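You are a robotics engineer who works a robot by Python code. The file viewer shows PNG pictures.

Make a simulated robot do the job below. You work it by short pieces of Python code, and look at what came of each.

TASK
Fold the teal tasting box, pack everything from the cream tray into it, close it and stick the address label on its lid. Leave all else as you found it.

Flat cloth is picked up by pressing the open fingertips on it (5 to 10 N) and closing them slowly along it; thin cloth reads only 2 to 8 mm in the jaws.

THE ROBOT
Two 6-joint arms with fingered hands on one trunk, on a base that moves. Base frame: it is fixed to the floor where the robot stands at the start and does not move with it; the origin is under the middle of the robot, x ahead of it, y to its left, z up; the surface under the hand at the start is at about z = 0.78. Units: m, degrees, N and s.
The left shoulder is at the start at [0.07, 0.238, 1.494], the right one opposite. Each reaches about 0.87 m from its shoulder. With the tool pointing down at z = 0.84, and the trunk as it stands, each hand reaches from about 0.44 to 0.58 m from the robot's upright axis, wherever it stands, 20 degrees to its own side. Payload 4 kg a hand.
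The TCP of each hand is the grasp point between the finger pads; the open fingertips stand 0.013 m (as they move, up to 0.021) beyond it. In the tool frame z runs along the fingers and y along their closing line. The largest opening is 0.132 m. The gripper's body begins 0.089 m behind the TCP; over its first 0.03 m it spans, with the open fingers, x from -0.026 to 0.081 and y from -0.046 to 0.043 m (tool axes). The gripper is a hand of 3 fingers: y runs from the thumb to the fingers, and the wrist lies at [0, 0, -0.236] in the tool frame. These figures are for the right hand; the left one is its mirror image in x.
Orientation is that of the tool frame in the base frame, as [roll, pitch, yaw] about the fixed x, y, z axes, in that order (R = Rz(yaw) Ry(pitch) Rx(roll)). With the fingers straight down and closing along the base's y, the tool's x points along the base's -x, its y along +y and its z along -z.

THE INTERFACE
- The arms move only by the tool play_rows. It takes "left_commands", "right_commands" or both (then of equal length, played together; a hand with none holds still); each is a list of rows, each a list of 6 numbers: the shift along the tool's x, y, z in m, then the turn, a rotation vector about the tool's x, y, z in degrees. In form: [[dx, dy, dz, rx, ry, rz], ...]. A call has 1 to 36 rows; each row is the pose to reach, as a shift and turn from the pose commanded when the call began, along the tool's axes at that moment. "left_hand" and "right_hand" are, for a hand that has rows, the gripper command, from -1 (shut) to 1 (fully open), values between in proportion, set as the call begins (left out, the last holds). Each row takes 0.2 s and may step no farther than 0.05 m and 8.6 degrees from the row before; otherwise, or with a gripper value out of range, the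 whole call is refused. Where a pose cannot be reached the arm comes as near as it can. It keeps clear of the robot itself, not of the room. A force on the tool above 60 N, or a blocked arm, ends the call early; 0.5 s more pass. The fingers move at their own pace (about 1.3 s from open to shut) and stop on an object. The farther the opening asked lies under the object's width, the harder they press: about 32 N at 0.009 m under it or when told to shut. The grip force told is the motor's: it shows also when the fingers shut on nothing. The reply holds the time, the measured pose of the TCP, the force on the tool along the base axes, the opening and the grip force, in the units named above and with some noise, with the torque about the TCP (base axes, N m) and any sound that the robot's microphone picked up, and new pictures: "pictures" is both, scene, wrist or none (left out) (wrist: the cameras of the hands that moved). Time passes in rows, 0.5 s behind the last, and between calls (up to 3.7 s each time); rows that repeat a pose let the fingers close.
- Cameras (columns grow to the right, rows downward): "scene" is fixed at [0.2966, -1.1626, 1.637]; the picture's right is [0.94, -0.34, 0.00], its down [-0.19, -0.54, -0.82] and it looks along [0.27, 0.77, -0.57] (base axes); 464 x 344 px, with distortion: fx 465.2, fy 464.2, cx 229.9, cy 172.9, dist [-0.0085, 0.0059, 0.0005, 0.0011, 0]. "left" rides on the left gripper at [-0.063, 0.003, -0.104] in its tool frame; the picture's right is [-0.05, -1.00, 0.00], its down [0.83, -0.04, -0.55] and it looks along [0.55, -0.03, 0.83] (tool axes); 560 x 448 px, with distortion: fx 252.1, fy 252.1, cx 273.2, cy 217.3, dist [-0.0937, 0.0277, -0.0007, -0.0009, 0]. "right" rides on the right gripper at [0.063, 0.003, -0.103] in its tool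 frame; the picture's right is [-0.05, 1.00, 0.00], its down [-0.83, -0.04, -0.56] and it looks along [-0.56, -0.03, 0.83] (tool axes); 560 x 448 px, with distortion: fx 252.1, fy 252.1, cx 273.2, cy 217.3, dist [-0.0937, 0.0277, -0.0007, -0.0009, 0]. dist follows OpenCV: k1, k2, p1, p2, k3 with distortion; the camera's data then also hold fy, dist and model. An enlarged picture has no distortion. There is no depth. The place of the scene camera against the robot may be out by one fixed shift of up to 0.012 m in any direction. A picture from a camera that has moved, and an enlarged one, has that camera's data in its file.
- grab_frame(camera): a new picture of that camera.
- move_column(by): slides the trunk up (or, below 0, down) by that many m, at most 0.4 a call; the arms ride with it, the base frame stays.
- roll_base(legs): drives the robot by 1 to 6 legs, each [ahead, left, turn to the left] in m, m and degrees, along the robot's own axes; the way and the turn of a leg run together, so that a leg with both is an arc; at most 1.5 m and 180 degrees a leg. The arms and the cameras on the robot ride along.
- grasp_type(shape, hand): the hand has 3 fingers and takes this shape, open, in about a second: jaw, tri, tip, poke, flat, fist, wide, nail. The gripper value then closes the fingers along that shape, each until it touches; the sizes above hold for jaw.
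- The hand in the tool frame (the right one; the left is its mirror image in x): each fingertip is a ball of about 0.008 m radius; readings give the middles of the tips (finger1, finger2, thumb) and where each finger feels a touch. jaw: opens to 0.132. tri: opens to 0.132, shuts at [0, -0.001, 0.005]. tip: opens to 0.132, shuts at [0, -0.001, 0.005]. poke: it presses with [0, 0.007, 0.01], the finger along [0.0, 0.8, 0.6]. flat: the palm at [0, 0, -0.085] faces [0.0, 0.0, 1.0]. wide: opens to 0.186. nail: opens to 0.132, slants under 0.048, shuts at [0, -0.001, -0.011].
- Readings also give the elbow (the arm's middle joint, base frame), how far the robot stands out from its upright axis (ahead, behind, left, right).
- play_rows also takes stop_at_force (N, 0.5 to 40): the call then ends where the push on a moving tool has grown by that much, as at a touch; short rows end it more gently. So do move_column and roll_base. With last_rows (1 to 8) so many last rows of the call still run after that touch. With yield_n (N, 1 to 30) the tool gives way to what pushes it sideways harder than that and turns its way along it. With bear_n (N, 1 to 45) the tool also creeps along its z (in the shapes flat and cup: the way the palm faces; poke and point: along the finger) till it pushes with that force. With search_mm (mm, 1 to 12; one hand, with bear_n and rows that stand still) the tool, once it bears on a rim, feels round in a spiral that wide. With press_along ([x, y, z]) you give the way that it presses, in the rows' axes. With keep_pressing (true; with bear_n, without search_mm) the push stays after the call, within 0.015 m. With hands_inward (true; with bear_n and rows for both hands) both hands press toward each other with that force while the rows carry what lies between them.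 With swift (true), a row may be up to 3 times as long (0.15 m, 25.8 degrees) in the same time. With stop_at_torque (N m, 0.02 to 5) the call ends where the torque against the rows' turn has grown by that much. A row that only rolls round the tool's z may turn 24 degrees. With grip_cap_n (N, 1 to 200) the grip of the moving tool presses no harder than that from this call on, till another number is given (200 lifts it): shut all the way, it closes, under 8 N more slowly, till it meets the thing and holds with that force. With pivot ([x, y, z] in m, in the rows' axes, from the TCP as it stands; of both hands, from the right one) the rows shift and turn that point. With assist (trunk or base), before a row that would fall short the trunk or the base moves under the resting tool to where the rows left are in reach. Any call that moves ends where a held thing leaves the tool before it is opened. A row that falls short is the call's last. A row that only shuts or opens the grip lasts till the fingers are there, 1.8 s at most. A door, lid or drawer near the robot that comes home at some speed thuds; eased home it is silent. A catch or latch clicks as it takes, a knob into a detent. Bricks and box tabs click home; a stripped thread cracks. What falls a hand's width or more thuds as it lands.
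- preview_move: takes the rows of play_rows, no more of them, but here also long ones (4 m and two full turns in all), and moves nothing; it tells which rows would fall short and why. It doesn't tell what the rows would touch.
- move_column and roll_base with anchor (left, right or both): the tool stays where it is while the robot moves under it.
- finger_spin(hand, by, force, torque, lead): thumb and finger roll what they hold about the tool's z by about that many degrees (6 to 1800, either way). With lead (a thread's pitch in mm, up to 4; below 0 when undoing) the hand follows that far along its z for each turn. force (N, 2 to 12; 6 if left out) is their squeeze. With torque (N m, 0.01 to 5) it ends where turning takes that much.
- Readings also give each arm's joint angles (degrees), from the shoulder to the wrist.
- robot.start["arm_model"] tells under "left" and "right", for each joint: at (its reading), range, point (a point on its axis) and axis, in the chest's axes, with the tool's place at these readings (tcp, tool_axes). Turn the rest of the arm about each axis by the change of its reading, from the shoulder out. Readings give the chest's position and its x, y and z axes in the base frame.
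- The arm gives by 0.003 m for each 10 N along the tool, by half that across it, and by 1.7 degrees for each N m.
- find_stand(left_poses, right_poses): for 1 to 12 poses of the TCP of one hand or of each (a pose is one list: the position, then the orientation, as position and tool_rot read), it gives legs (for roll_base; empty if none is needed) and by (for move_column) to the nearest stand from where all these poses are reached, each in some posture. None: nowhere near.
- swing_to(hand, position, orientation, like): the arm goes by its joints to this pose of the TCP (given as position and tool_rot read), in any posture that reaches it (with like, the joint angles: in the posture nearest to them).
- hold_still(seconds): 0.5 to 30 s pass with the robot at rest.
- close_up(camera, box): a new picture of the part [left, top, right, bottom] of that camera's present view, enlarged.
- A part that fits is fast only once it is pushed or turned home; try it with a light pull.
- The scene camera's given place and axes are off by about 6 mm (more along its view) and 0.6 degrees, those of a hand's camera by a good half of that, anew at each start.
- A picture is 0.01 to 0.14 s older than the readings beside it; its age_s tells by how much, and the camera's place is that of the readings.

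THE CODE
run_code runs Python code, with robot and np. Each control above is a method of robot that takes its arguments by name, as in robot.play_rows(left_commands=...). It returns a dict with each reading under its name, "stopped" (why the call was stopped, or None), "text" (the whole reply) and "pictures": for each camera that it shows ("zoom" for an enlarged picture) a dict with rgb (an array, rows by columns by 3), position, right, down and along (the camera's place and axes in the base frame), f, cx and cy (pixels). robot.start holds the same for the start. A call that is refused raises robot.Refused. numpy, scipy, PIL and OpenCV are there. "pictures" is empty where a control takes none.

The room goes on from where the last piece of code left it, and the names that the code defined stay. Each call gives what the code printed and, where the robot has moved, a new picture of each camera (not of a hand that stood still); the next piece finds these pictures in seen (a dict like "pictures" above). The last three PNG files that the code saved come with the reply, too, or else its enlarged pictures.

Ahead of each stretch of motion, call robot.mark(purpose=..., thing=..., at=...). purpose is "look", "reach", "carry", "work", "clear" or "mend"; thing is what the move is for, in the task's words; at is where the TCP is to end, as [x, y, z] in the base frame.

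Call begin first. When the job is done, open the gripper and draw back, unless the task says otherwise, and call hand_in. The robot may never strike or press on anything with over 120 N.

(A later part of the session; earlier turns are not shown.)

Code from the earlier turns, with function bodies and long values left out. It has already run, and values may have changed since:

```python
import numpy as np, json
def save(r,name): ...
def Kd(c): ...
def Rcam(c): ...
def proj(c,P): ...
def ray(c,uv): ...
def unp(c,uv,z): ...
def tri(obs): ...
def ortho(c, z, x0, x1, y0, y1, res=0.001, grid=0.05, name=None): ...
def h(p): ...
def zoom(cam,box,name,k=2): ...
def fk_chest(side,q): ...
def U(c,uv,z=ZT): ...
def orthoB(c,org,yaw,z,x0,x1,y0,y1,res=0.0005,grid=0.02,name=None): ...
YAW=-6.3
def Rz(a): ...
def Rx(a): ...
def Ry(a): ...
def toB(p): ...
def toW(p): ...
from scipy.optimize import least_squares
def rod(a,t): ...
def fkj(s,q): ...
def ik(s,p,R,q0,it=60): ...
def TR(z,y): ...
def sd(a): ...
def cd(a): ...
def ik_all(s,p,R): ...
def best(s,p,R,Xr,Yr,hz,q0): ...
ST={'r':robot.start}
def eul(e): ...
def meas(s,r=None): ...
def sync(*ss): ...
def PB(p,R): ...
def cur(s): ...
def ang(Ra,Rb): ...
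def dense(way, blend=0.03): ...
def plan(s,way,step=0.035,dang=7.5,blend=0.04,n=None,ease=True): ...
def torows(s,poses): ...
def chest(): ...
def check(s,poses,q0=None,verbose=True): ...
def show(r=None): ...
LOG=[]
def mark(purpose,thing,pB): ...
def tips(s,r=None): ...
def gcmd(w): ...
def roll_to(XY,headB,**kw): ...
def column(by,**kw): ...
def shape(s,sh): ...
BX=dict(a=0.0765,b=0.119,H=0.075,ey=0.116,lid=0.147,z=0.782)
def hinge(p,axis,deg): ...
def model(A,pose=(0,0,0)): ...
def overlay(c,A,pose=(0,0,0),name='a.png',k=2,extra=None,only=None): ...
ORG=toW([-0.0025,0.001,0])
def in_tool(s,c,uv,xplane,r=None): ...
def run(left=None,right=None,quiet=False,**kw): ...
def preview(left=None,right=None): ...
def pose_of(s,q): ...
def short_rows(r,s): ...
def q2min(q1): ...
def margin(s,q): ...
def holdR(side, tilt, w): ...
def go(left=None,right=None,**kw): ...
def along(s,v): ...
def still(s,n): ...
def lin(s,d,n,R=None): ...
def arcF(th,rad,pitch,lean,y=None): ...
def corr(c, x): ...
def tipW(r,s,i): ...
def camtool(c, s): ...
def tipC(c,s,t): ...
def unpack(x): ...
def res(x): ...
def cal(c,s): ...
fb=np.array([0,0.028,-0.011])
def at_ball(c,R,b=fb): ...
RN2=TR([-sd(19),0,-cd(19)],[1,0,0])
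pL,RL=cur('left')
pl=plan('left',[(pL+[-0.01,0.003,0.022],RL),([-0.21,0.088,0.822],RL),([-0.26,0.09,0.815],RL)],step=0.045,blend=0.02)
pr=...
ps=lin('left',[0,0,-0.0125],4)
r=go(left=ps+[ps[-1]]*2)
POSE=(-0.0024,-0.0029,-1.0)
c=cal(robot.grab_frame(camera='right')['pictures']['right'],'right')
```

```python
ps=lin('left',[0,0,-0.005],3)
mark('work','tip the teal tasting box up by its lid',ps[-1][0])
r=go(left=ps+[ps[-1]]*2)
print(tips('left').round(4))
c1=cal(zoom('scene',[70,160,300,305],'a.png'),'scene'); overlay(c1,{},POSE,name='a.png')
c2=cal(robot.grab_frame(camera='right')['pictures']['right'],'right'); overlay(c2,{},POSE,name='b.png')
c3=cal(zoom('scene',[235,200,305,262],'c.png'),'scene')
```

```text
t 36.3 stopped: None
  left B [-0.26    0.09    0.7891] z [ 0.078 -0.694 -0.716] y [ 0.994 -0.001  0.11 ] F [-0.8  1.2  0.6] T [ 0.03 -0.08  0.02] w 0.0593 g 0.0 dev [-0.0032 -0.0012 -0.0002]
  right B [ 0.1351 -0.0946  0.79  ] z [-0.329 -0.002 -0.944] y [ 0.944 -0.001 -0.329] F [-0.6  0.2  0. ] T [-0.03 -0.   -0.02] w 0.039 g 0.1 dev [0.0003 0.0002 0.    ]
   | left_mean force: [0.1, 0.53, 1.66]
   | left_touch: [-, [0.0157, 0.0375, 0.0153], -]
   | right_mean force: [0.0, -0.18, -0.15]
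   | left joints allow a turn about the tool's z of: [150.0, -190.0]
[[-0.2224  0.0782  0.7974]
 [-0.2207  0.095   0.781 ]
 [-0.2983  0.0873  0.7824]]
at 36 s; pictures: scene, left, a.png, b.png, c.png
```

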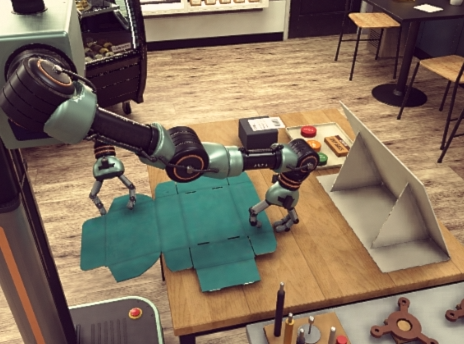

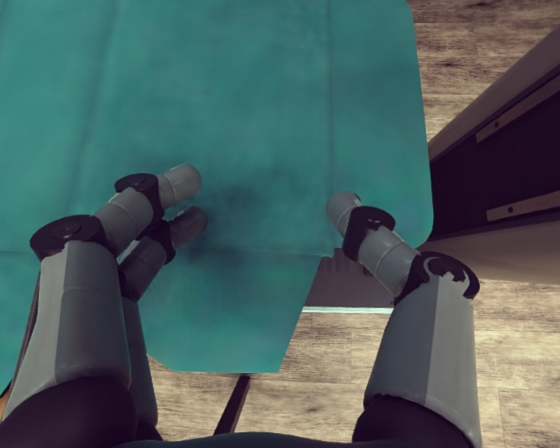

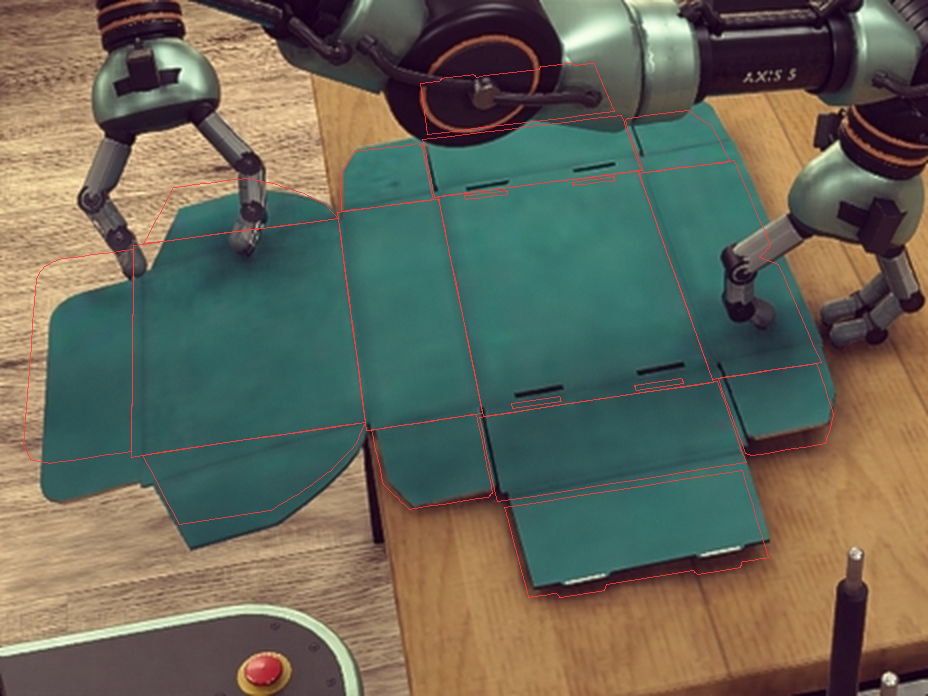

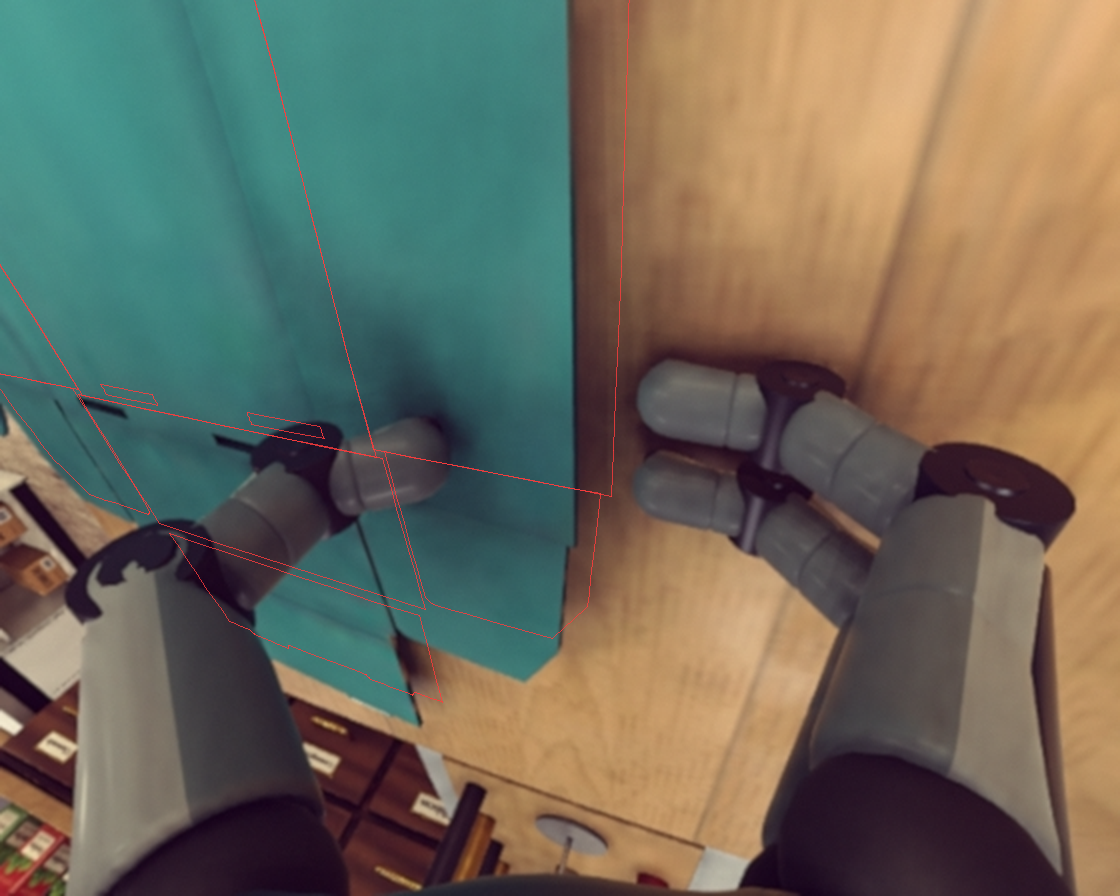

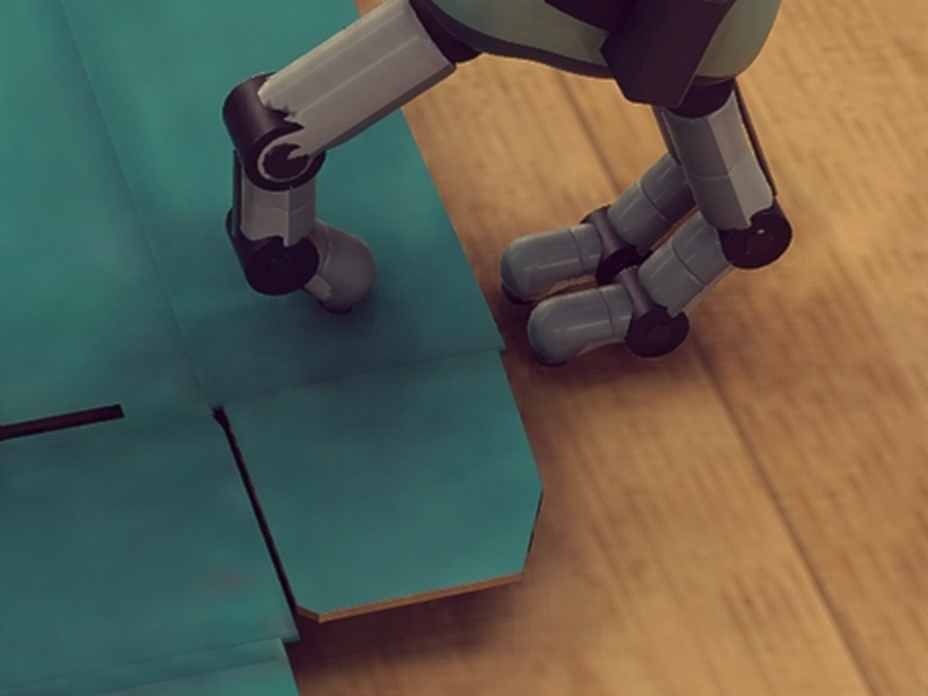

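```python
for nm,o in {'FR corner':[(c2,h((573,546))),(c3,h((503,349)))],'ear b':[(c2,h((527,681))),(c3,h((522,573)))],'ear c':[(c2,h((557,649))),(c3,h((542,488)))]}.items():
    p,e=tri(o); print(nm,toB(p).round(4),np.round(e,4))
print(tips('right').round(4))
```

```text
FR corner [ 0.1441 -0.1223  0.8028] [0.0018 0.0018]
ear b [ 0.1258 -0.1939  0.8015] [0.0018 0.0018]
ear c [ 0.1382 -0.1691  0.8021] [0.0022 0.0022]
[[ 0.1652 -0.0824  0.7909]
 [ 0.1647 -0.1068  0.7916]
 [ 0.1116 -0.0943  0.8107]]
at 36 s; pictures: none, as the robot has not moved
```

```python
sync()
pr=lin('right',[-0.028,0,-0.0012],4)
mark('reach','front wall of the teal tasting box',pr[-1][0])
r=go(right=pr)
print(tips('right').round(4))
pL,RL=cur('left')
pl=plan('left',[(pL+[0.012,0,0.028],RL),([-0.06,0.072,0.828],RL),([-0.03,0.068,0.812],RL)],step=0.045,blend=0.03)
mark('reach','hold the teal tasting box down',[-0.03,0.068,0.80])
r=go(left=pl)
if r:
    sync('left')
    ps=lin('left',[0,0,-0.009],3); ps+=[ps[-1]]*4
    mark('work','hold the teal tasting box down',[-0.03,0.068,0.80])
    r=run(left=ps,bear_n=14,press_along=along('left',[0,0,-1]),keep_pressing=True)
    print(tips('left').round(4),tips('right').round(4))
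    c1=cal(zoom('scene',[150,160,300,305],'a.png'),'scene'); overlay(c1,{'F':15},POSE,name='a.png')
    c2=cal(robot.grab_frame(camera='right')['pictures']['right'],'right'); overlay(c2,{'F':15},POSE,name='b.png')
```

```text
t 37.6 stopped: None
  left B [-0.2597  0.09    0.7887] z [ 0.074 -0.695 -0.715] y [ 0.994 -0.004  0.107] F [-0.8  0.2  0.2] T [ 0.   -0.02  0.05] w 0.0595 g 0.0 dev [ 0.0003 -0.0001 -0.0004]
  right B [ 0.1062 -0.0951  0.7881] z [-0.327 -0.002 -0.945] y [ 0.945 -0.001 -0.327] F [ 0.4 -0.2  0.4] T [ 0.02  0.01 -0.02] w 0.039 g 0.1 dev [-0.0009 -0.0005 -0.0007]
   | left_touch: [-, [0.0165, 0.0382, 0.0138], -]
   | right joints allow a turn about the tool's z of: [160.0, -180.0]
[[ 0.1362 -0.0829  0.7891]
 [ 0.1358 -0.1073  0.7897]
 [ 0.0826 -0.0948  0.8087]]
t 39.5 stopped: None
  left B [-0.0316  0.0666  0.8103] z [ 0.073 -0.695 -0.715] y [ 0.994 -0.005  0.106] F [-0.1 -0.2  0.1] T [-0.01 -0.   -0.01] w 0.0595 g 0.1 dev [-0.0016 -0.0014 -0.0017]
  right B [ 0.1066 -0.095   0.7876] z [-0.329 -0.002 -0.944] y [ 0.944 -0.001 -0.329] F [-0.6  0.3  0.9] T [-0.05 -0.02  0.02] w 0.039 g 0.0 dev [-0.0004 -0.0004 -0.0012]
   | left joints allow a turn about the tool's z of: [170.0, -170.0]
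t 41.2 stopped: None
  left B [-0.0293  0.0666  0.8009] z [ 0.076 -0.699 -0.711] y [ 0.994 -0.005  0.11 ] F [ 0.1  0.1 14.2] T [-0.04  0.02 -0.02] w 0.0595 g 0.1 dev [0. 0. 0.]
  right B [ 0.1067 -0.0941  0.7878] z [-0.329 -0.002 -0.944] y [ 0.944 -0.001 -0.329] F [-0.1  0.8 -1.5] T [0.04 0.04 0.02] w 0.0398 g 0.1 dev [-0.0003  0.0005 -0.001 ]
   | left_mean force: [-1.13, -0.25, 15.81]
   | left_still pressing with: 14
   | left_touch: [-, [0.016, 0.0386, 0.0143], [0.005, -0.0417, 0.0144]]
   | right_mean force: [0.33, 0.44, -1.39]
   | right_touch: [[0.0121, 0.0269, -0.0114], [-0.0114, 0.0264, -0.0119], -]
   | left joints allow a turn about the tool's z of: [170.0, -170.0]
[[ 0.0082  0.0547  0.8093]
 [ 0.0099  0.0719  0.7931]
 [-0.0676  0.064   0.7942]] [[ 0.1364 -0.0823  0.7878]
 [ 0.1365 -0.1054  0.7879]
 [ 0.0832 -0.0938  0.8085]]
at 41 s; pictures: scene, right, left, a.png, b.png
```

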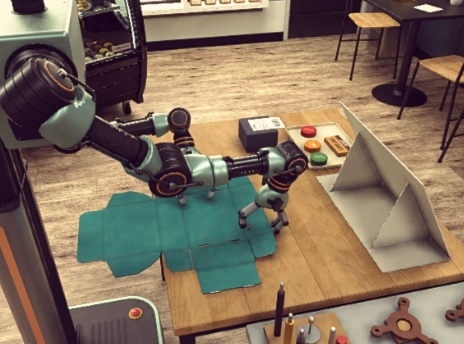

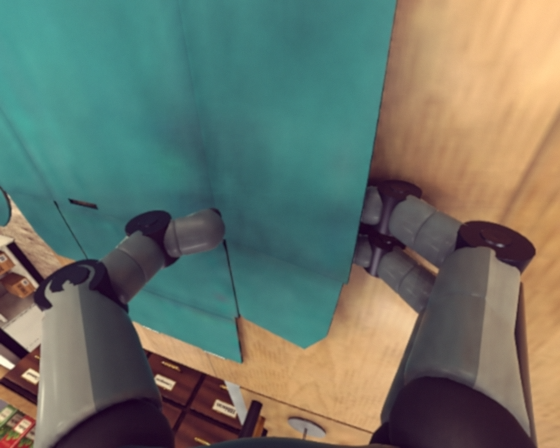

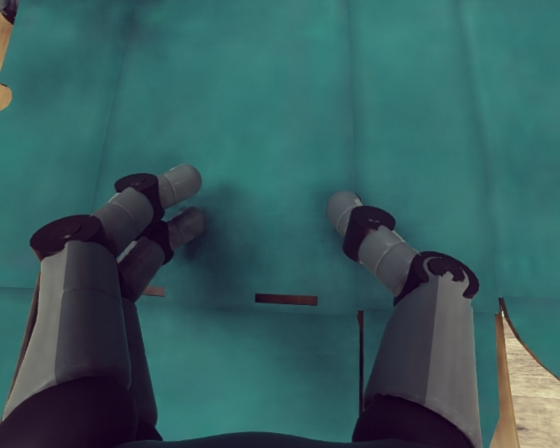

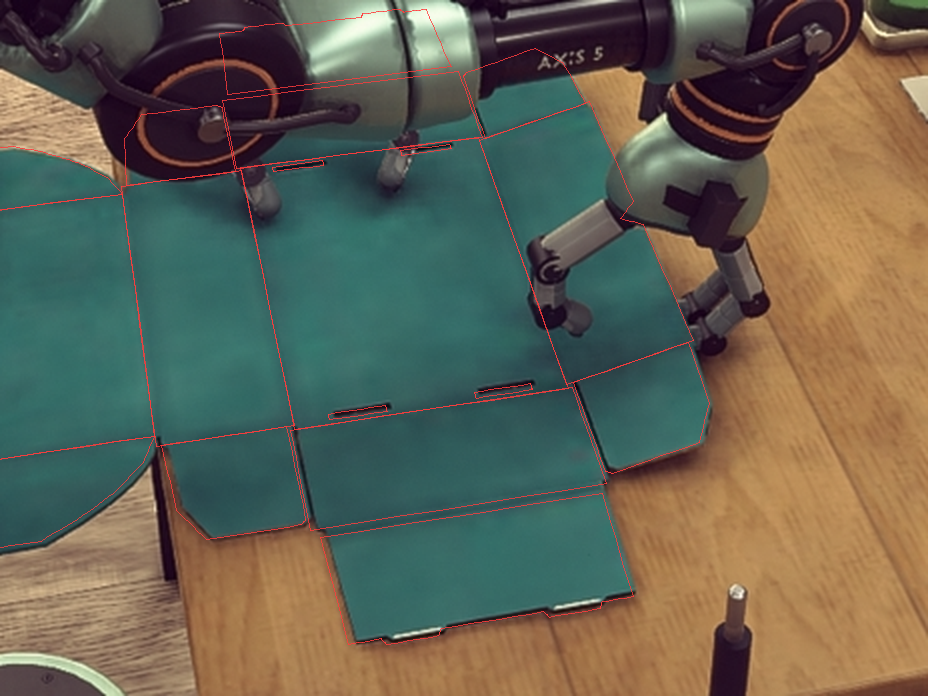

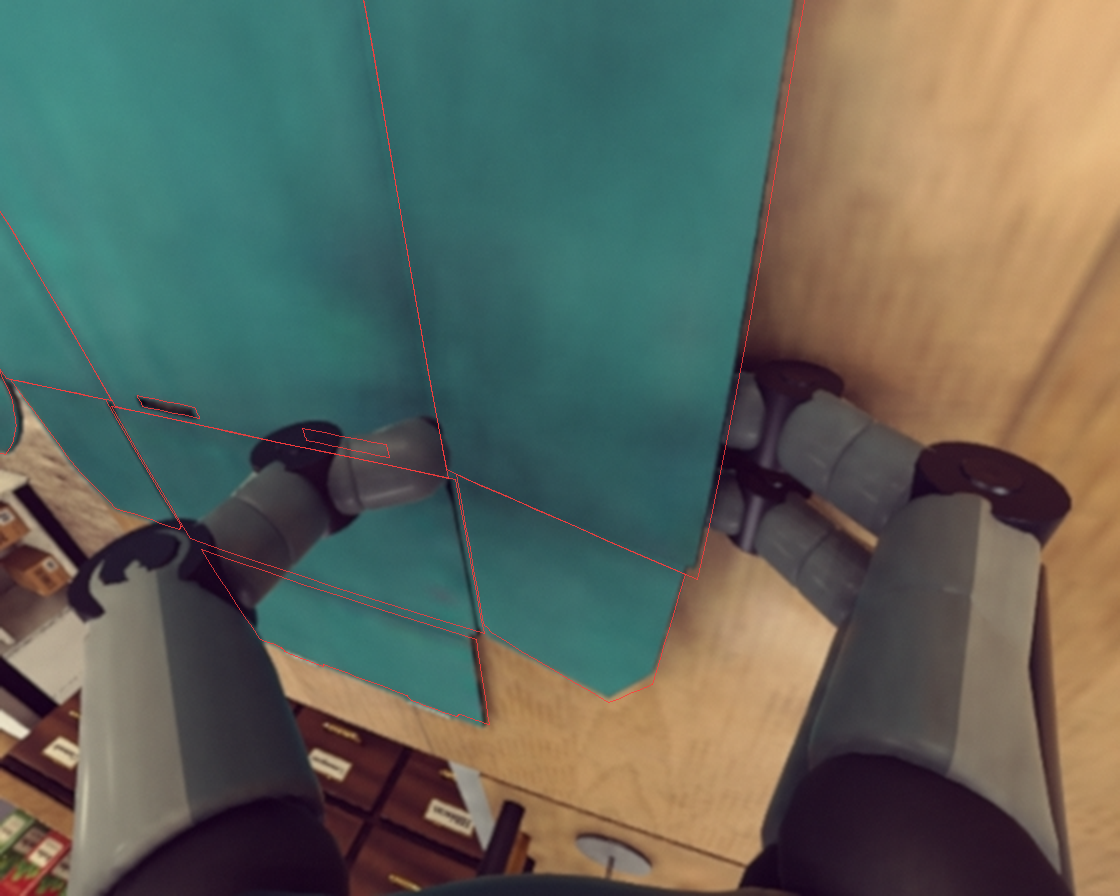

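```python
sync('right')
hF=np.array([0.0724,-0.094,0.783])
def wallF(th,rho=None):
    rho=np.interp(th,[15,125],[0.062,0.050]) if rho is None else rho
    c=hF+rho*np.array([cd(th),0,sd(th)])+0.011*np.array([sd(th),0,-cd(th)])
    pitch=np.interp(th,[15,60,125],[19,17,10]); lean=np.interp(th,[15,45,90,125],[0,2,10,15])
    return at_ball(c,Rx(lean)@TR([-sd(pitch),0,-cd(pitch)],[1,0,0]))
print(wallF(15)[0],cur('right')[0])
ps=[wallF(t) for t in [20,28,37,47,57,67,77,86,94,100,100,100,100]]
check('right',ps)
mark('work','fold the front wall of the teal tasting box',ps[-1][0])
r=go(right=ps)
if r:
    print(tips('right').round(4))
    c1=cal(zoom('scene',[150,160,300,305],'a.png'),'scene'); overlay(c1,{'F':100},POSE,name='a.png')
    c2=cal(robot.grab_frame(camera='right')['pictures']['right'],'right'); overlay(c2,{'F':100},POSE,name='b.png')
```

```text
[ 0.10507864 -0.094       0.7871368 ] [ 0.10674832 -0.09412275  0.7878    ]
right rows 13 min margin -1.4 err 0.0151 jump 5 end q [  18.  -11.   87.    1. -115.    4.]
NOT RUN: right hand would fall short: row 6, 7, 8, 9, 10, 11, 12, 13 (row 6: joint 5 at its end (1 is at the shoulder); short by 0.011 m and 2.0 degrees; the last pose is in reach with the trunk moved by 0.1 m; with assist the robot looks for a place from which the rows are in reach)
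right fingertips at the last pose, as now bent (base frame): [[0.648, -0.284, 0.839], [0.646, -0.308, 0.834], [0.592, -0.293, 0.851]]
at 41 s; pictures: scene
```

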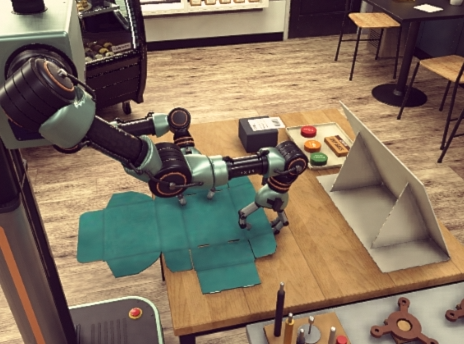

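```python
def wallF(th,rho=None):
    rho=np.interp(th,[15,125],[0.062,0.052]) if rho is None else rho
    c=hF+rho*np.array([cd(th),0,sd(th)])+0.011*np.array([sd(th),0,-cd(th)])
    pitch=np.interp(th,[15,45,80,100,125],[19,14,6,3,1]); lean=np.interp(th,[15,45,80,100,125],[0,4,13,17,20])
    return at_ball(c,Rx(lean)@TR([-sd(pitch),0,-cd(pitch)],[1,0,0]))
ps=[wallF(t) for t in [20,28,37,47,57,67,77,86,94,100,100,100,100]]
o=check('right',ps+[wallF(112),wallF(125)]); print([round(margin('right',q),1) for q,_ in o])
mark('work','fold the front wall of the teal tasting box',ps[-1][0])
r=go(right=ps)
if r:
    print(tips('right').round(4))
    c1=cal(zoom('scene',[150,160,300,305],'a.png'),'scene'); overlay(c1,{'F':100},POSE,name='a.png')
    c2=cal(robot.grab_frame(camera='right')['pictures']['right'],'right'); overlay(c2,{'F':100},POSE,name='b.png')
```

```text
right rows 15 min margin -1.1 err 0.0000 jump 7 end q [   5.   -8.  102.   13. -107.    4.]
[2.5, 1.8, 1.0, 0.1, -0.4, -0.8, -1.1, -1.1, -0.5, -0.0, -0.0, -0.0, -0.0, 0.5, 1.3]
NOT RUN: right hand would fall short: row 4, 5, 6, 7, 8, 9, 10, 11, 12, 13 (row 4: the arm would meet the robot's body; short by 0.003 m and 1.0 degrees; another posture of the arm reaches the last pose; with assist the robot looks for a place from which the rows are in reach)
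right fingertips at the last pose, as now bent (base frame): [[0.648, -0.284, 0.842], [0.646, -0.307, 0.835], [0.59, -0.291, 0.843]]
at 41 s; pictures: scene
```

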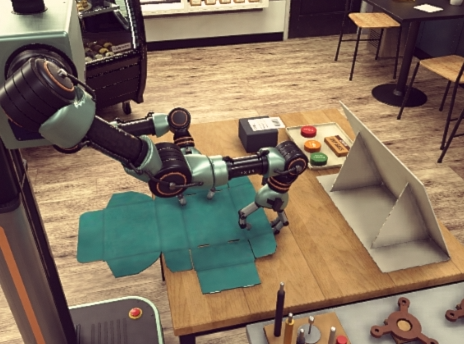

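```python
def wallF(th,rho=None):
    rho=np.interp(th,[15,125],[0.062,0.052]) if rho is None else rho
    c=hF+rho*np.array([cd(th),0,sd(th)])+0.011*np.array([sd(th),0,-cd(th)])
    pitch=np.interp(th,[15,45,80,100,125],[19,15,8,4,1]); lean=np.interp(th,[15,45,80,100,125],[0,8,18,21,23])
    return at_ball(c,Rx(lean)@TR([-sd(pitch),0,-cd(pitch)],[1,0,0]))
ps=[wallF(t) for t in [20,28,37,47,57,67,77,86,94,100,100,100,100]]
o=check('right',ps+[wallF(112),wallF(125)]); print([round(margin('right',q),1) for q,_ in o])
mark('work','fold the front wall of the teal tasting box',ps[-1][0])
r=go(right=ps)
if r:
    print(tips('right').round(4))
    c1=cal(zoom('scene',[150,160,300,305],'a.png'),'scene'); overlay(c1,{'F':100},POSE,name='a.png')
    c2=cal(robot.grab_frame(camera='right')['pictures']['right'],'right'); overlay(c2,{'F':100},POSE,name='b.png')
```

```text
right rows 15 min margin 2.2 err 0.0000 jump 6 end q [   5.   -6.  102.   18. -107.    6.]
[2.8, 2.6, 2.5, 2.4, 2.2, 2.3, 2.5, 2.3, 2.5, 2.9, 2.9, 2.9, 2.9, 3.2, 3.6]
t 44.4 stopped: None
  left B [-0.0325  0.0675  0.8018] z [ 0.064 -0.697 -0.714] y [ 0.995 -0.008  0.097] F [-4.   1.4 14.9] T [-0.02  0.4  -0.08] w 0.0607 g 0.1 dev [-0.0032  0.0009  0.0009]
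  right B [ 0.0439 -0.0937  0.831 ] z [-0.071  0.356 -0.932] y [ 0.997  0.024 -0.067] F [ 2.4 -1.7 -1.7] T [ 0.01  0.05 -0.08] w 0.0389 g 0.1 dev [-0.0012 -0.0029  0.0011]
   | left_mean force: [-3.78, 0.7, 13.78]
   | left_still pressing with: 14
   | left_touch: [-, [0.0155, 0.0393, 0.015], [0.0052, -0.0443, 0.0141]]
   | right_mean force: [2.82, -2.15, -1.51]
   | right_touch: [[0.0126, 0.0206, -0.0119], -, -]
   | right joints allow a turn about the tool's z of: [160.0, -170.0]
[[ 0.072  -0.0858  0.8433]
 [ 0.0726 -0.1071  0.8343]
 [ 0.0158 -0.0983  0.844 ]]
at 44 s; pictures: scene, right, a.png, b.png
```

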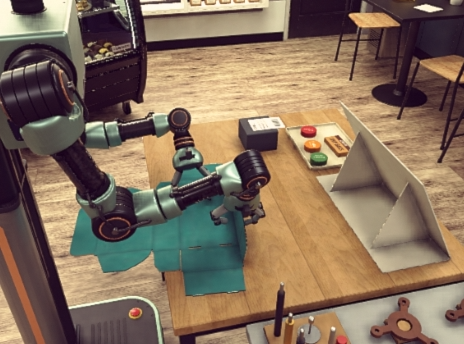

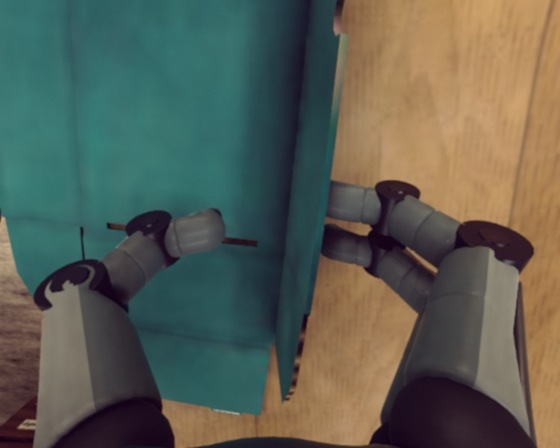

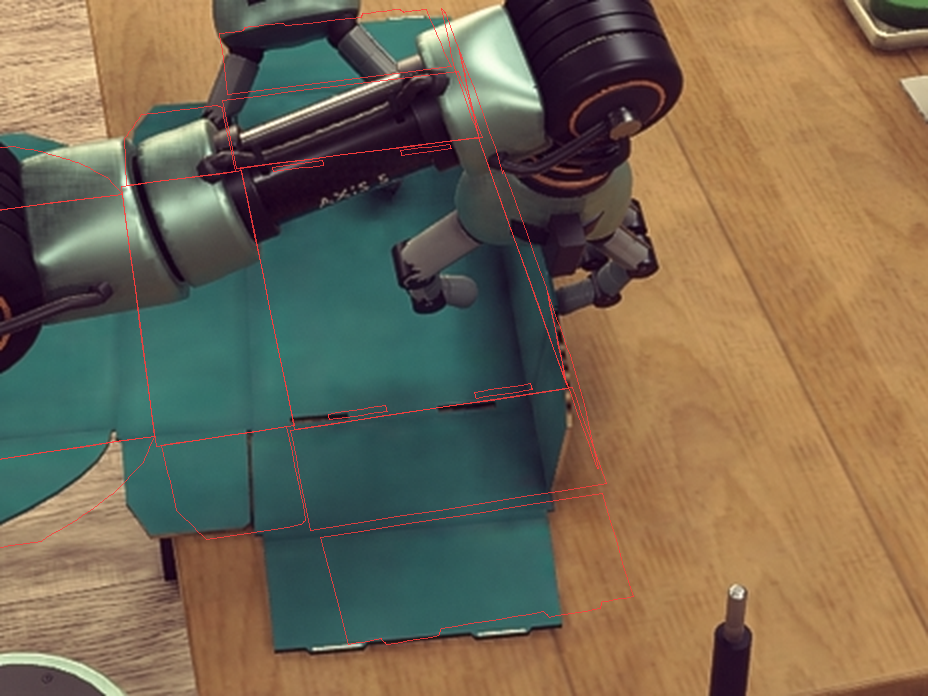

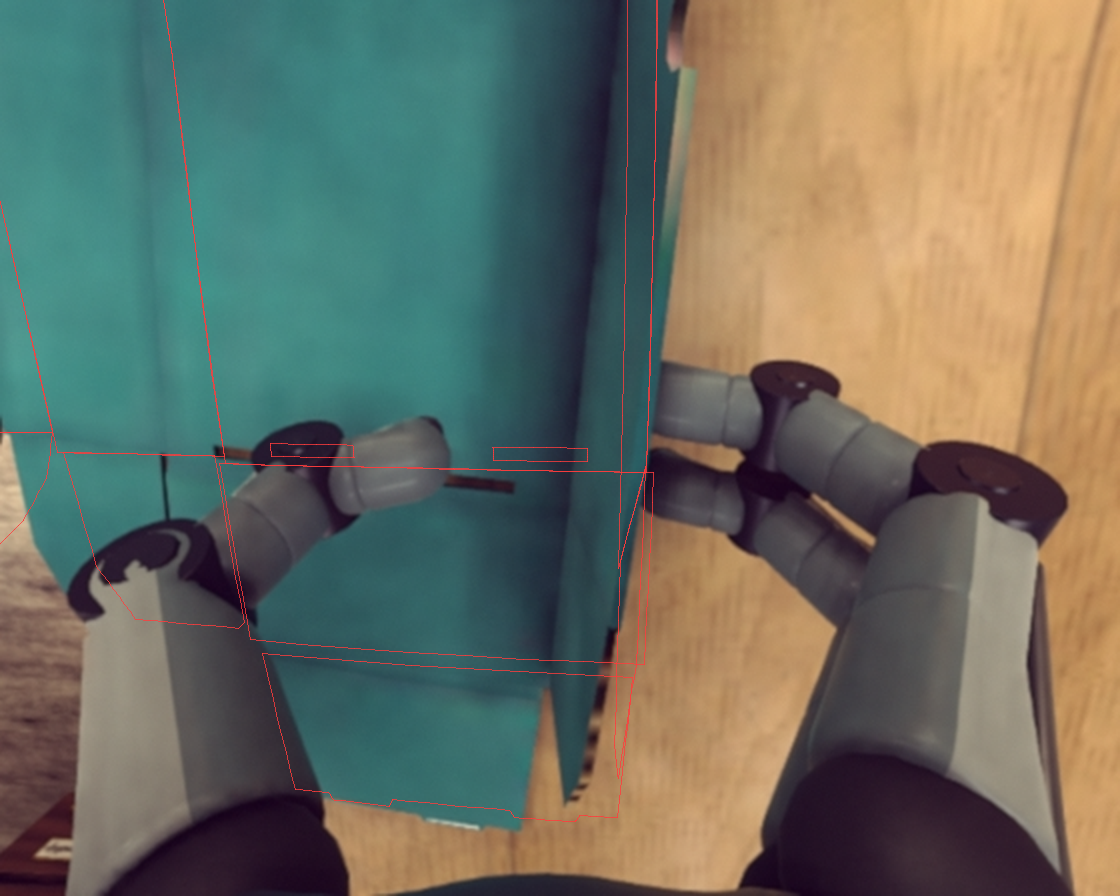

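```python
BX.update(a=0.076,b=0.1185,H=0.075,z=0.7828)
def fit(obs,A0,pose0,free,fitpose=True):
    def un(x):
        A=dict(A0); A.update(zip(free,x[3:])); return A,(tuple(x[:3]) if fitpose else pose0)
    def rs_(x):
        A,P=un(x); M=model(A,P); out=[]
        for c,uv,n,i in obs:
            out+=list(np.cross(ray(c,uv)[0],toW(M[n][i])-c['position'])*1000)
        return np.r_[out,(x[:2]-pose0[:2])*10,(x[2]-pose0[2])*0.02,(x[3:]-[A0.get(k,0) for k in free])*0.01]
    s=least_squares(rs_,np.r_[pose0,[A0.get(k,0) for k in free]],x_scale=np.r_[.001,.001,.5,np.ones(len(free))])
    A,P=un(s.x); print('pose',np.round(P,4),{k:round(float(A[k]),1) for k in free},'err mm',np.linalg.norm(s.fun[:3*len(obs)].reshape(-1,3),axis=1).round(1)); return A,P
for n,P in model({}).items():
    if n in('F','eFR','iR','oR','slotR0','slotR1','dR','lid','T'): print(n,[(i,p[:2].round(3).tolist()) for i,p in enumerate(P)])
A,POSE=fit([(c1,h((275,650)),'iR',10),(c1,h((562,624)),'iR',1),(c2,h((521,829)),'iR',1),(c2,h((514,482)),'slotR0',1),(c1,h((438,407)),'slotR0',0),(c1,h((114,431)),'lid',3),(c2,h((681,68)),'F',4),(c2,h((563,803)),'eFR',3)],{'F':90},POSE,['F','eFR'])
overlay(c1,A,POSE,name='a.png'); overlay(c2,A,POSE,name='b.png')
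c3=cal(robot.grab_frame(camera='left')['pictures']['left'],'left'); overlay(c3,A,POSE,name='c.png')
```

```text
F [(0, [0.076, 0.116]), (1, [0.151, 0.116]), (2, [0.151, 0.011]), (3, [0.14, 0.0]), (4, [0.151, -0.011]), (5, [0.151, -0.116]), (6, [0.076, -0.116])]
lid [(0, [-0.151, 0.108]), (1, [-0.298, 0.108]), (2, [-0.298, -0.108]), (3, [-0.151, -0.108])]
T [(0, [-0.298, 0.103]), (1, [-0.348, 0.103]), (2, [-0.36, 0.097]), (3, [-0.365, 0.083]), (4, [-0.365, -0.083]), (5, [-0.36, -0.097]), (6, [-0.348, -0.103]), (7, [-0.298, -0.103])]
eFR [(0, [0.08, -0.116]), (1, [0.08, -0.186]), (2, [0.083, -0.189]), (3, [0.132, -0.189]), (4, [0.145, -0.165]), (5, [0.148, -0.116])]
oR [(0, [0.079, -0.118]), (1, [0.079, -0.194]), (2, [-0.079, -0.194]), (3, [-0.079, -0.118])]
iR [(0, [0.075, -0.2]), (1, [0.072, -0.272]), (2, [0.056, -0.272]), (3, [0.054, -0.276]), (4, [0.028, -0.276]), (5, [0.026, -0.272]), (6, [-0.026, -0.272]), (7, [-0.028, -0.276]), (8, [-0.054, -0.276]), (9, [-0.056, -0.272]), (10, [-0.072, -0.272]), (11, [-0.075, -0.2])]
dR [(0, [-0.151, -0.108]), (1, [-0.159, -0.127]), (2, [-0.176, -0.146]), (3, [-0.196, -0.161]), (4, [-0.215, -0.172]), (5, [-0.269, -0.172]), (6, [-0.291, -0.108])]
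slotR0 [(0, [0.025, -0.111]), (1, [0.057, -0.111]), (2, [0.057, -0.116]), (3, [0.025, -0.116])]
slotR1 [(0, [-0.025, -0.111]), (1, [-0.057, -0.111]), (2, [-0.057, -0.116]), (3, [-0.025, -0.116])]
pose [-0.0145 -0.0089 -6.7153] {'F': 82.2, 'eFR': 0.4} err mm [3.1 1.7 2.1 2.  1.4 0.5 3.6 2.3]
at 44 s; pictures: a.png, b.png, c.png
```

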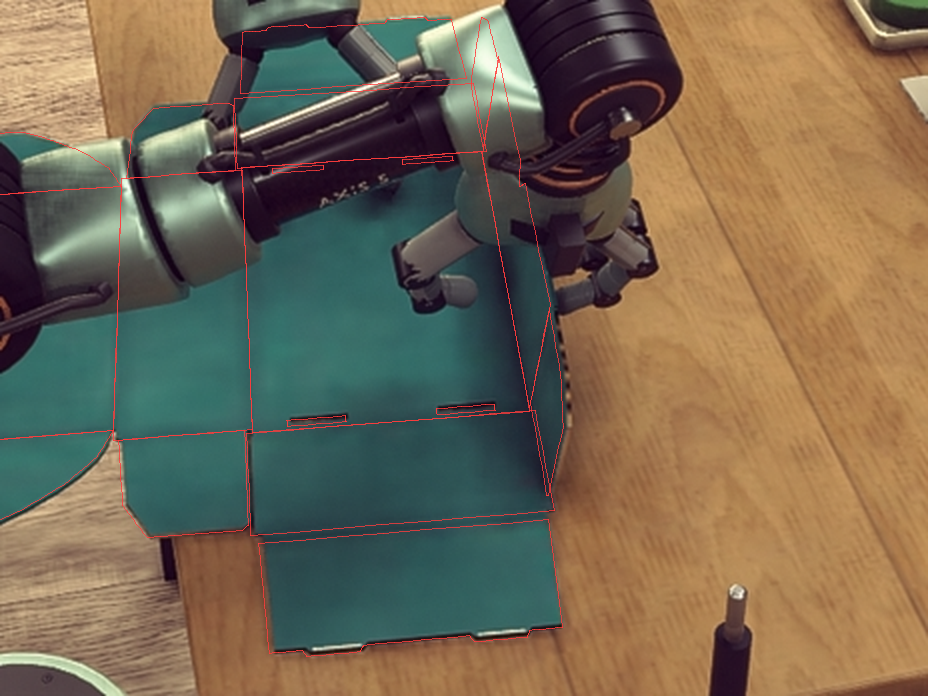

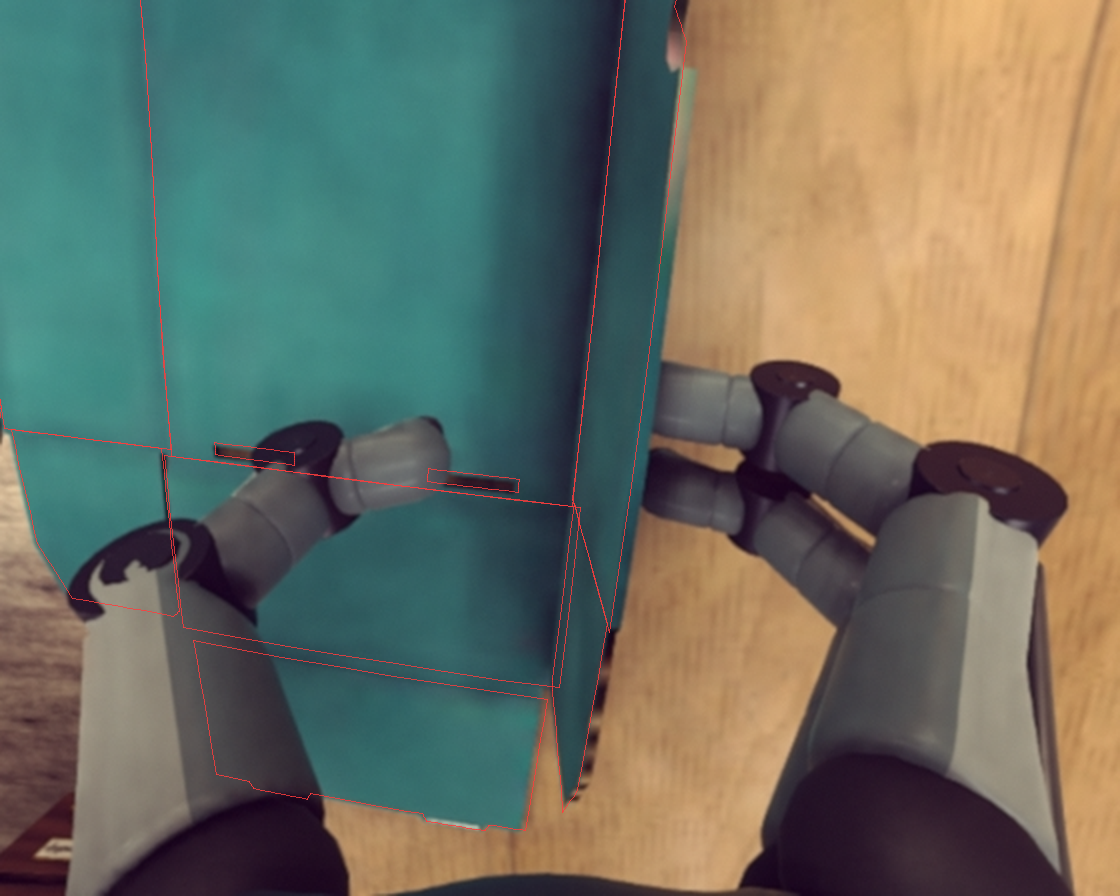

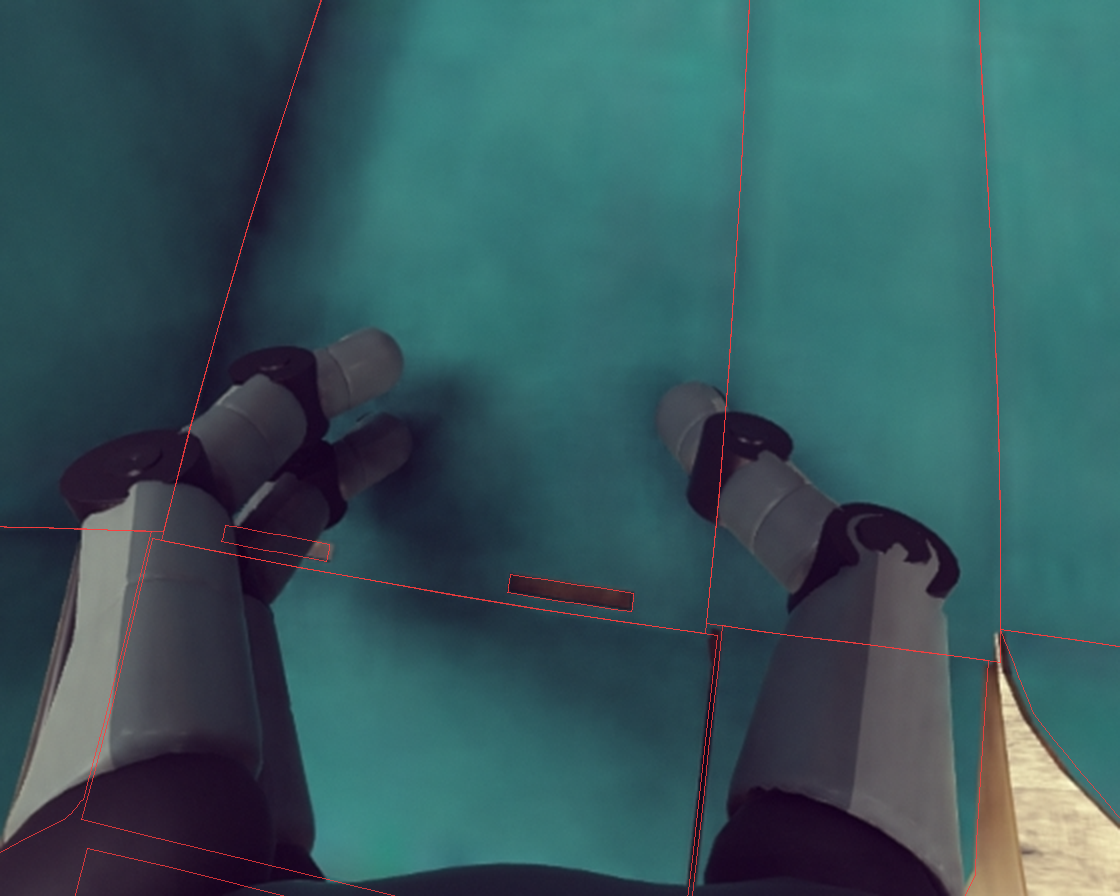

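```python
def reframe(P):
    global ORG,YAW,POSE
    o=toW([P[0],P[1],0]); o[2]=0; ORG=o; YAW=YAW+P[2]; POSE=(0,0,0); print('frame',ORG.round(4),round(YAW,2),'robot at',toB(ST['r']['chest position']).round(3))
reframe(POSE); sync('right')
print(tips('left').round(4),tips('right').round(4))
def wallF(th,y,lean,pitch=3,rho=0.056,gap=0.0):
    # the upper finger's ball on the outer face
    c=np.array([0.076,y,0.783])+rho*np.array([cd(th),0,sd(th)])+(0.011+gap)*np.array([sd(th),0,-cd(th)])
    return at_ball(c,Rx(lean)@TR([-sd(pitch),0,-cd(pitch)],[1,0,0]),np.array([0.012,0.028,-0.011]))
p1=wallF(68,-0.065,24,4,0.060,0.004); p2=wallF(68,-0.005,36,3,0.060,0.004)
ps=plan('right',[p1,p2],step=0.02,blend=0.02); o=check('right',ps+[wallF(t,-0.005,38) for t in (80,95,110,120)]); print([round(margin('right',q),1) for q,_ in o])
mark('mend','front wall of the teal tasting box',p2[0])
r=go(right=ps+[ps[-1]])
if r:
    c1=cal(zoom('scene',[150,160,300,305],'a.png'),'scene'); overlay(c1,{'F':70},POSE,name='a.png')
    c2=cal(robot.grab_frame(camera='right')['pictures']['right'],'right'); overlay(c2,{'F':70},POSE,name='b.png')
```

```text
frame [ 0.5692 -0.201   0.    ] -13.02 robot at [-0.393 -0.012  1.293]
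[[ 0.012   0.0661  0.8097]
 [ 0.0114  0.0835  0.7935]
 [-0.065   0.0659  0.7943]] [[ 0.095  -0.0663  0.8433]
 [ 0.098  -0.0874  0.8343]
 [ 0.0406 -0.0853  0.844 ]]
right rows 10 min margin 0.7 err 0.0000 jump 4 end q [  0.  -9. 100.  30. -98.  11.]
[4.2, 5.0, 4.3, 3.4, 2.6, 2.2, 2.6, 1.9, 1.2, 0.7]
t 46.0 stopped: None
  left B [-0.027   0.0735  0.8013] z [ 0.154 -0.685 -0.712] y [0.988 0.115 0.103] F [-3.4  0.5 14.6] T [-0.1   0.42 -0.02] w 0.0607 g 0.2 dev [-0.0034  0.0002  0.0004]
  right B [ 0.0835 -0.0067  0.8181] z [-0.051  0.591 -0.805] y [ 0.999  0.03  -0.041] F [ 2.2 -1.3 -1.1] T [ 0.    0.07 -0.02] w 0.0396 g 0.1 dev [-0.0003  0.0024 -0.0002]
   | left_still pressing with: 14
   | left_touch: [-, [0.0151, 0.0388, 0.0147], [0.0057, -0.044, 0.0133]]
   | right_touch: [[0.0136, 0.0222, -0.0128], -, -]
   | right joints allow a turn about the tool's z of: [160.0, -180.0]
at 46 s; pictures: scene, right, a.png, b.png
```

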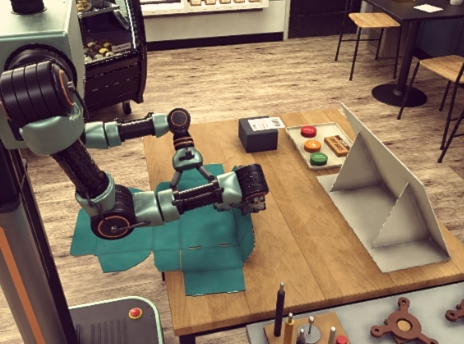

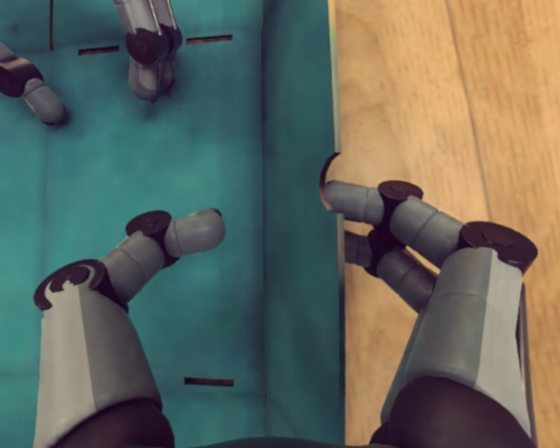

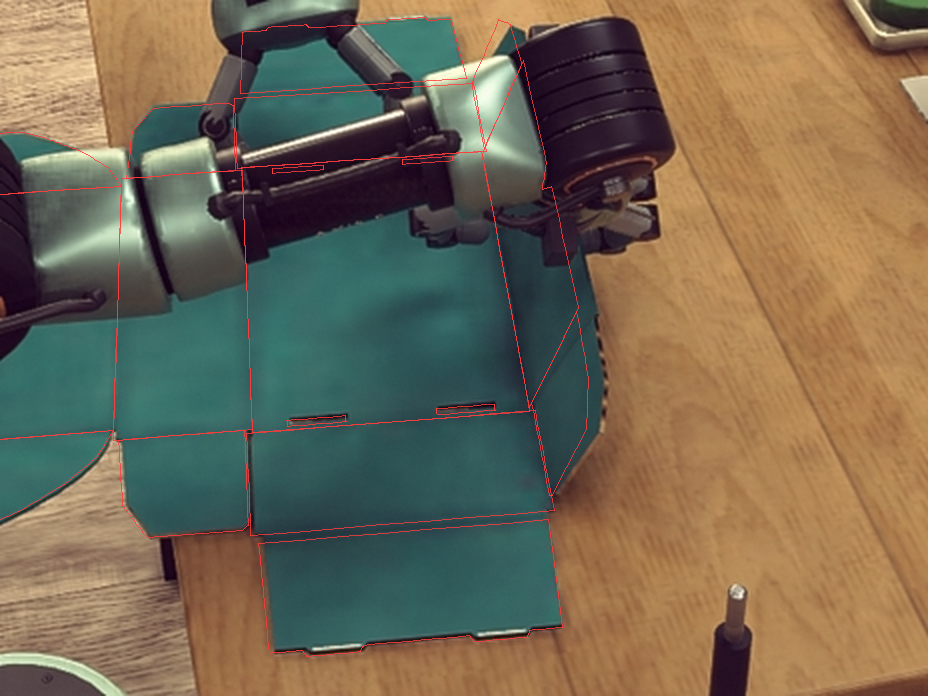

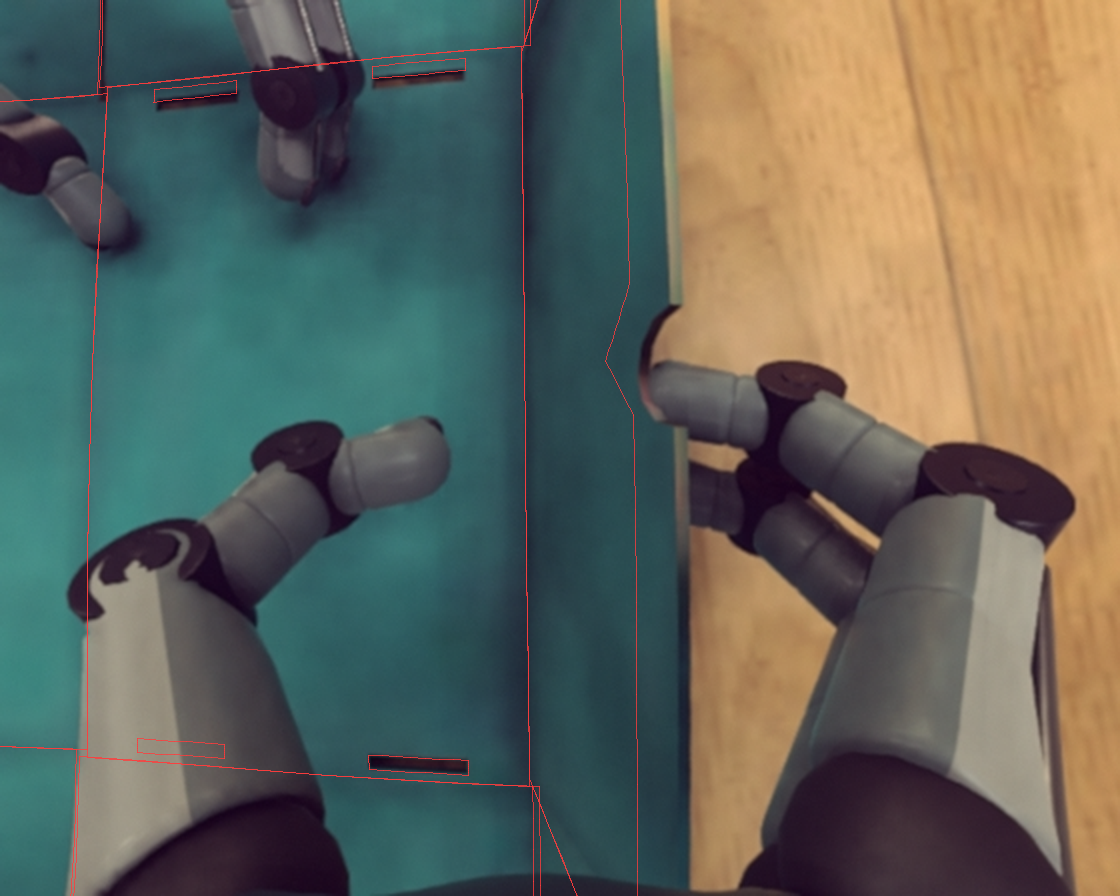

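```python
def hold(t,quiet=False):
    r=robot.hold_still(seconds=t); ST['r']=r; LOG.append(r)
    if not quiet: show(r)
    return r
r=hold(1.5); print(r['text'][-400:])
A,P=fit([(c2,h((670,305)),'F',2),(c2,h((672,423)),'F',4),(c2,h((468,762)),'slotR0',1),(c1,h((562,624)),'iR',1),(c1,h((275,650)),'iR',10),(c1,h((596,318)),'F',5)],{'F':65},POSE,['F'])
print(tips('right').round(4))
```

```text
t 47.5 stopped: None
  left B [-0.0271  0.0738  0.8015] z [ 0.15  -0.685 -0.713] y [0.989 0.115 0.098] F [-3.9 -0.7 12.8] T [-0.1   0.34  0.07] w 0.0598 g 0.0 dev [-0.0036  0.0005  0.0006]
  right B [ 0.0836 -0.007   0.8181] z [-0.051  0.593 -0.804] y [ 0.999  0.03  -0.041] F [ 1.5  0.2 -0.5] T [ 0.03  0.06 -0.04] w 0.0395 g 0.1 dev [-0.0003  0.0022 -0.0002]
   | left_mean force: [-3.36, 1.05, 14.27]
   | left_still pressing with: 14
   | left_touch: [-, [0.0163, 0.0382, 0.0145], [0.0059, -0.0444, 0.0144]]
   | right_mean force: [1.34, -1.18, -0.77]
   | right_touch: [[0.0125, 0.0215, -0.013], -, -]
 [[0.0125, 0.0215, -0.013], -, -]
right_joint angles: [10.1, -7.3, 0.0, 89.6, 29.3, -96.5, 11.3]
right_elbow: [0.3146, -0.3379, 0.9834]
trunk travel left (down, up): [-0.737, 0.203]
robot x, y, heading: [0.1798, -0.1257, -6.1]
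stands out: [0.552, 0.265, 0.298, 0.299]
chest position: [0.1832, -0.1245, 1.2934]
chest axes: [[0.9942, -0.1072, -0.0004], [0.1072, 0.9942, 0.0002], [0.0003, -0.0002, 1.0]]
pose [-0.0008 -0.0013  0.326 ] {'F': 62.6} err mm [2.1 1.3 0.4 2.4 3.4 2.9]
[[ 0.1118 -0.0029  0.8324]
 [ 0.1122 -0.0211  0.8182]
 [ 0.0552 -0.0146  0.8289]]
at 47 s; pictures: scene
```

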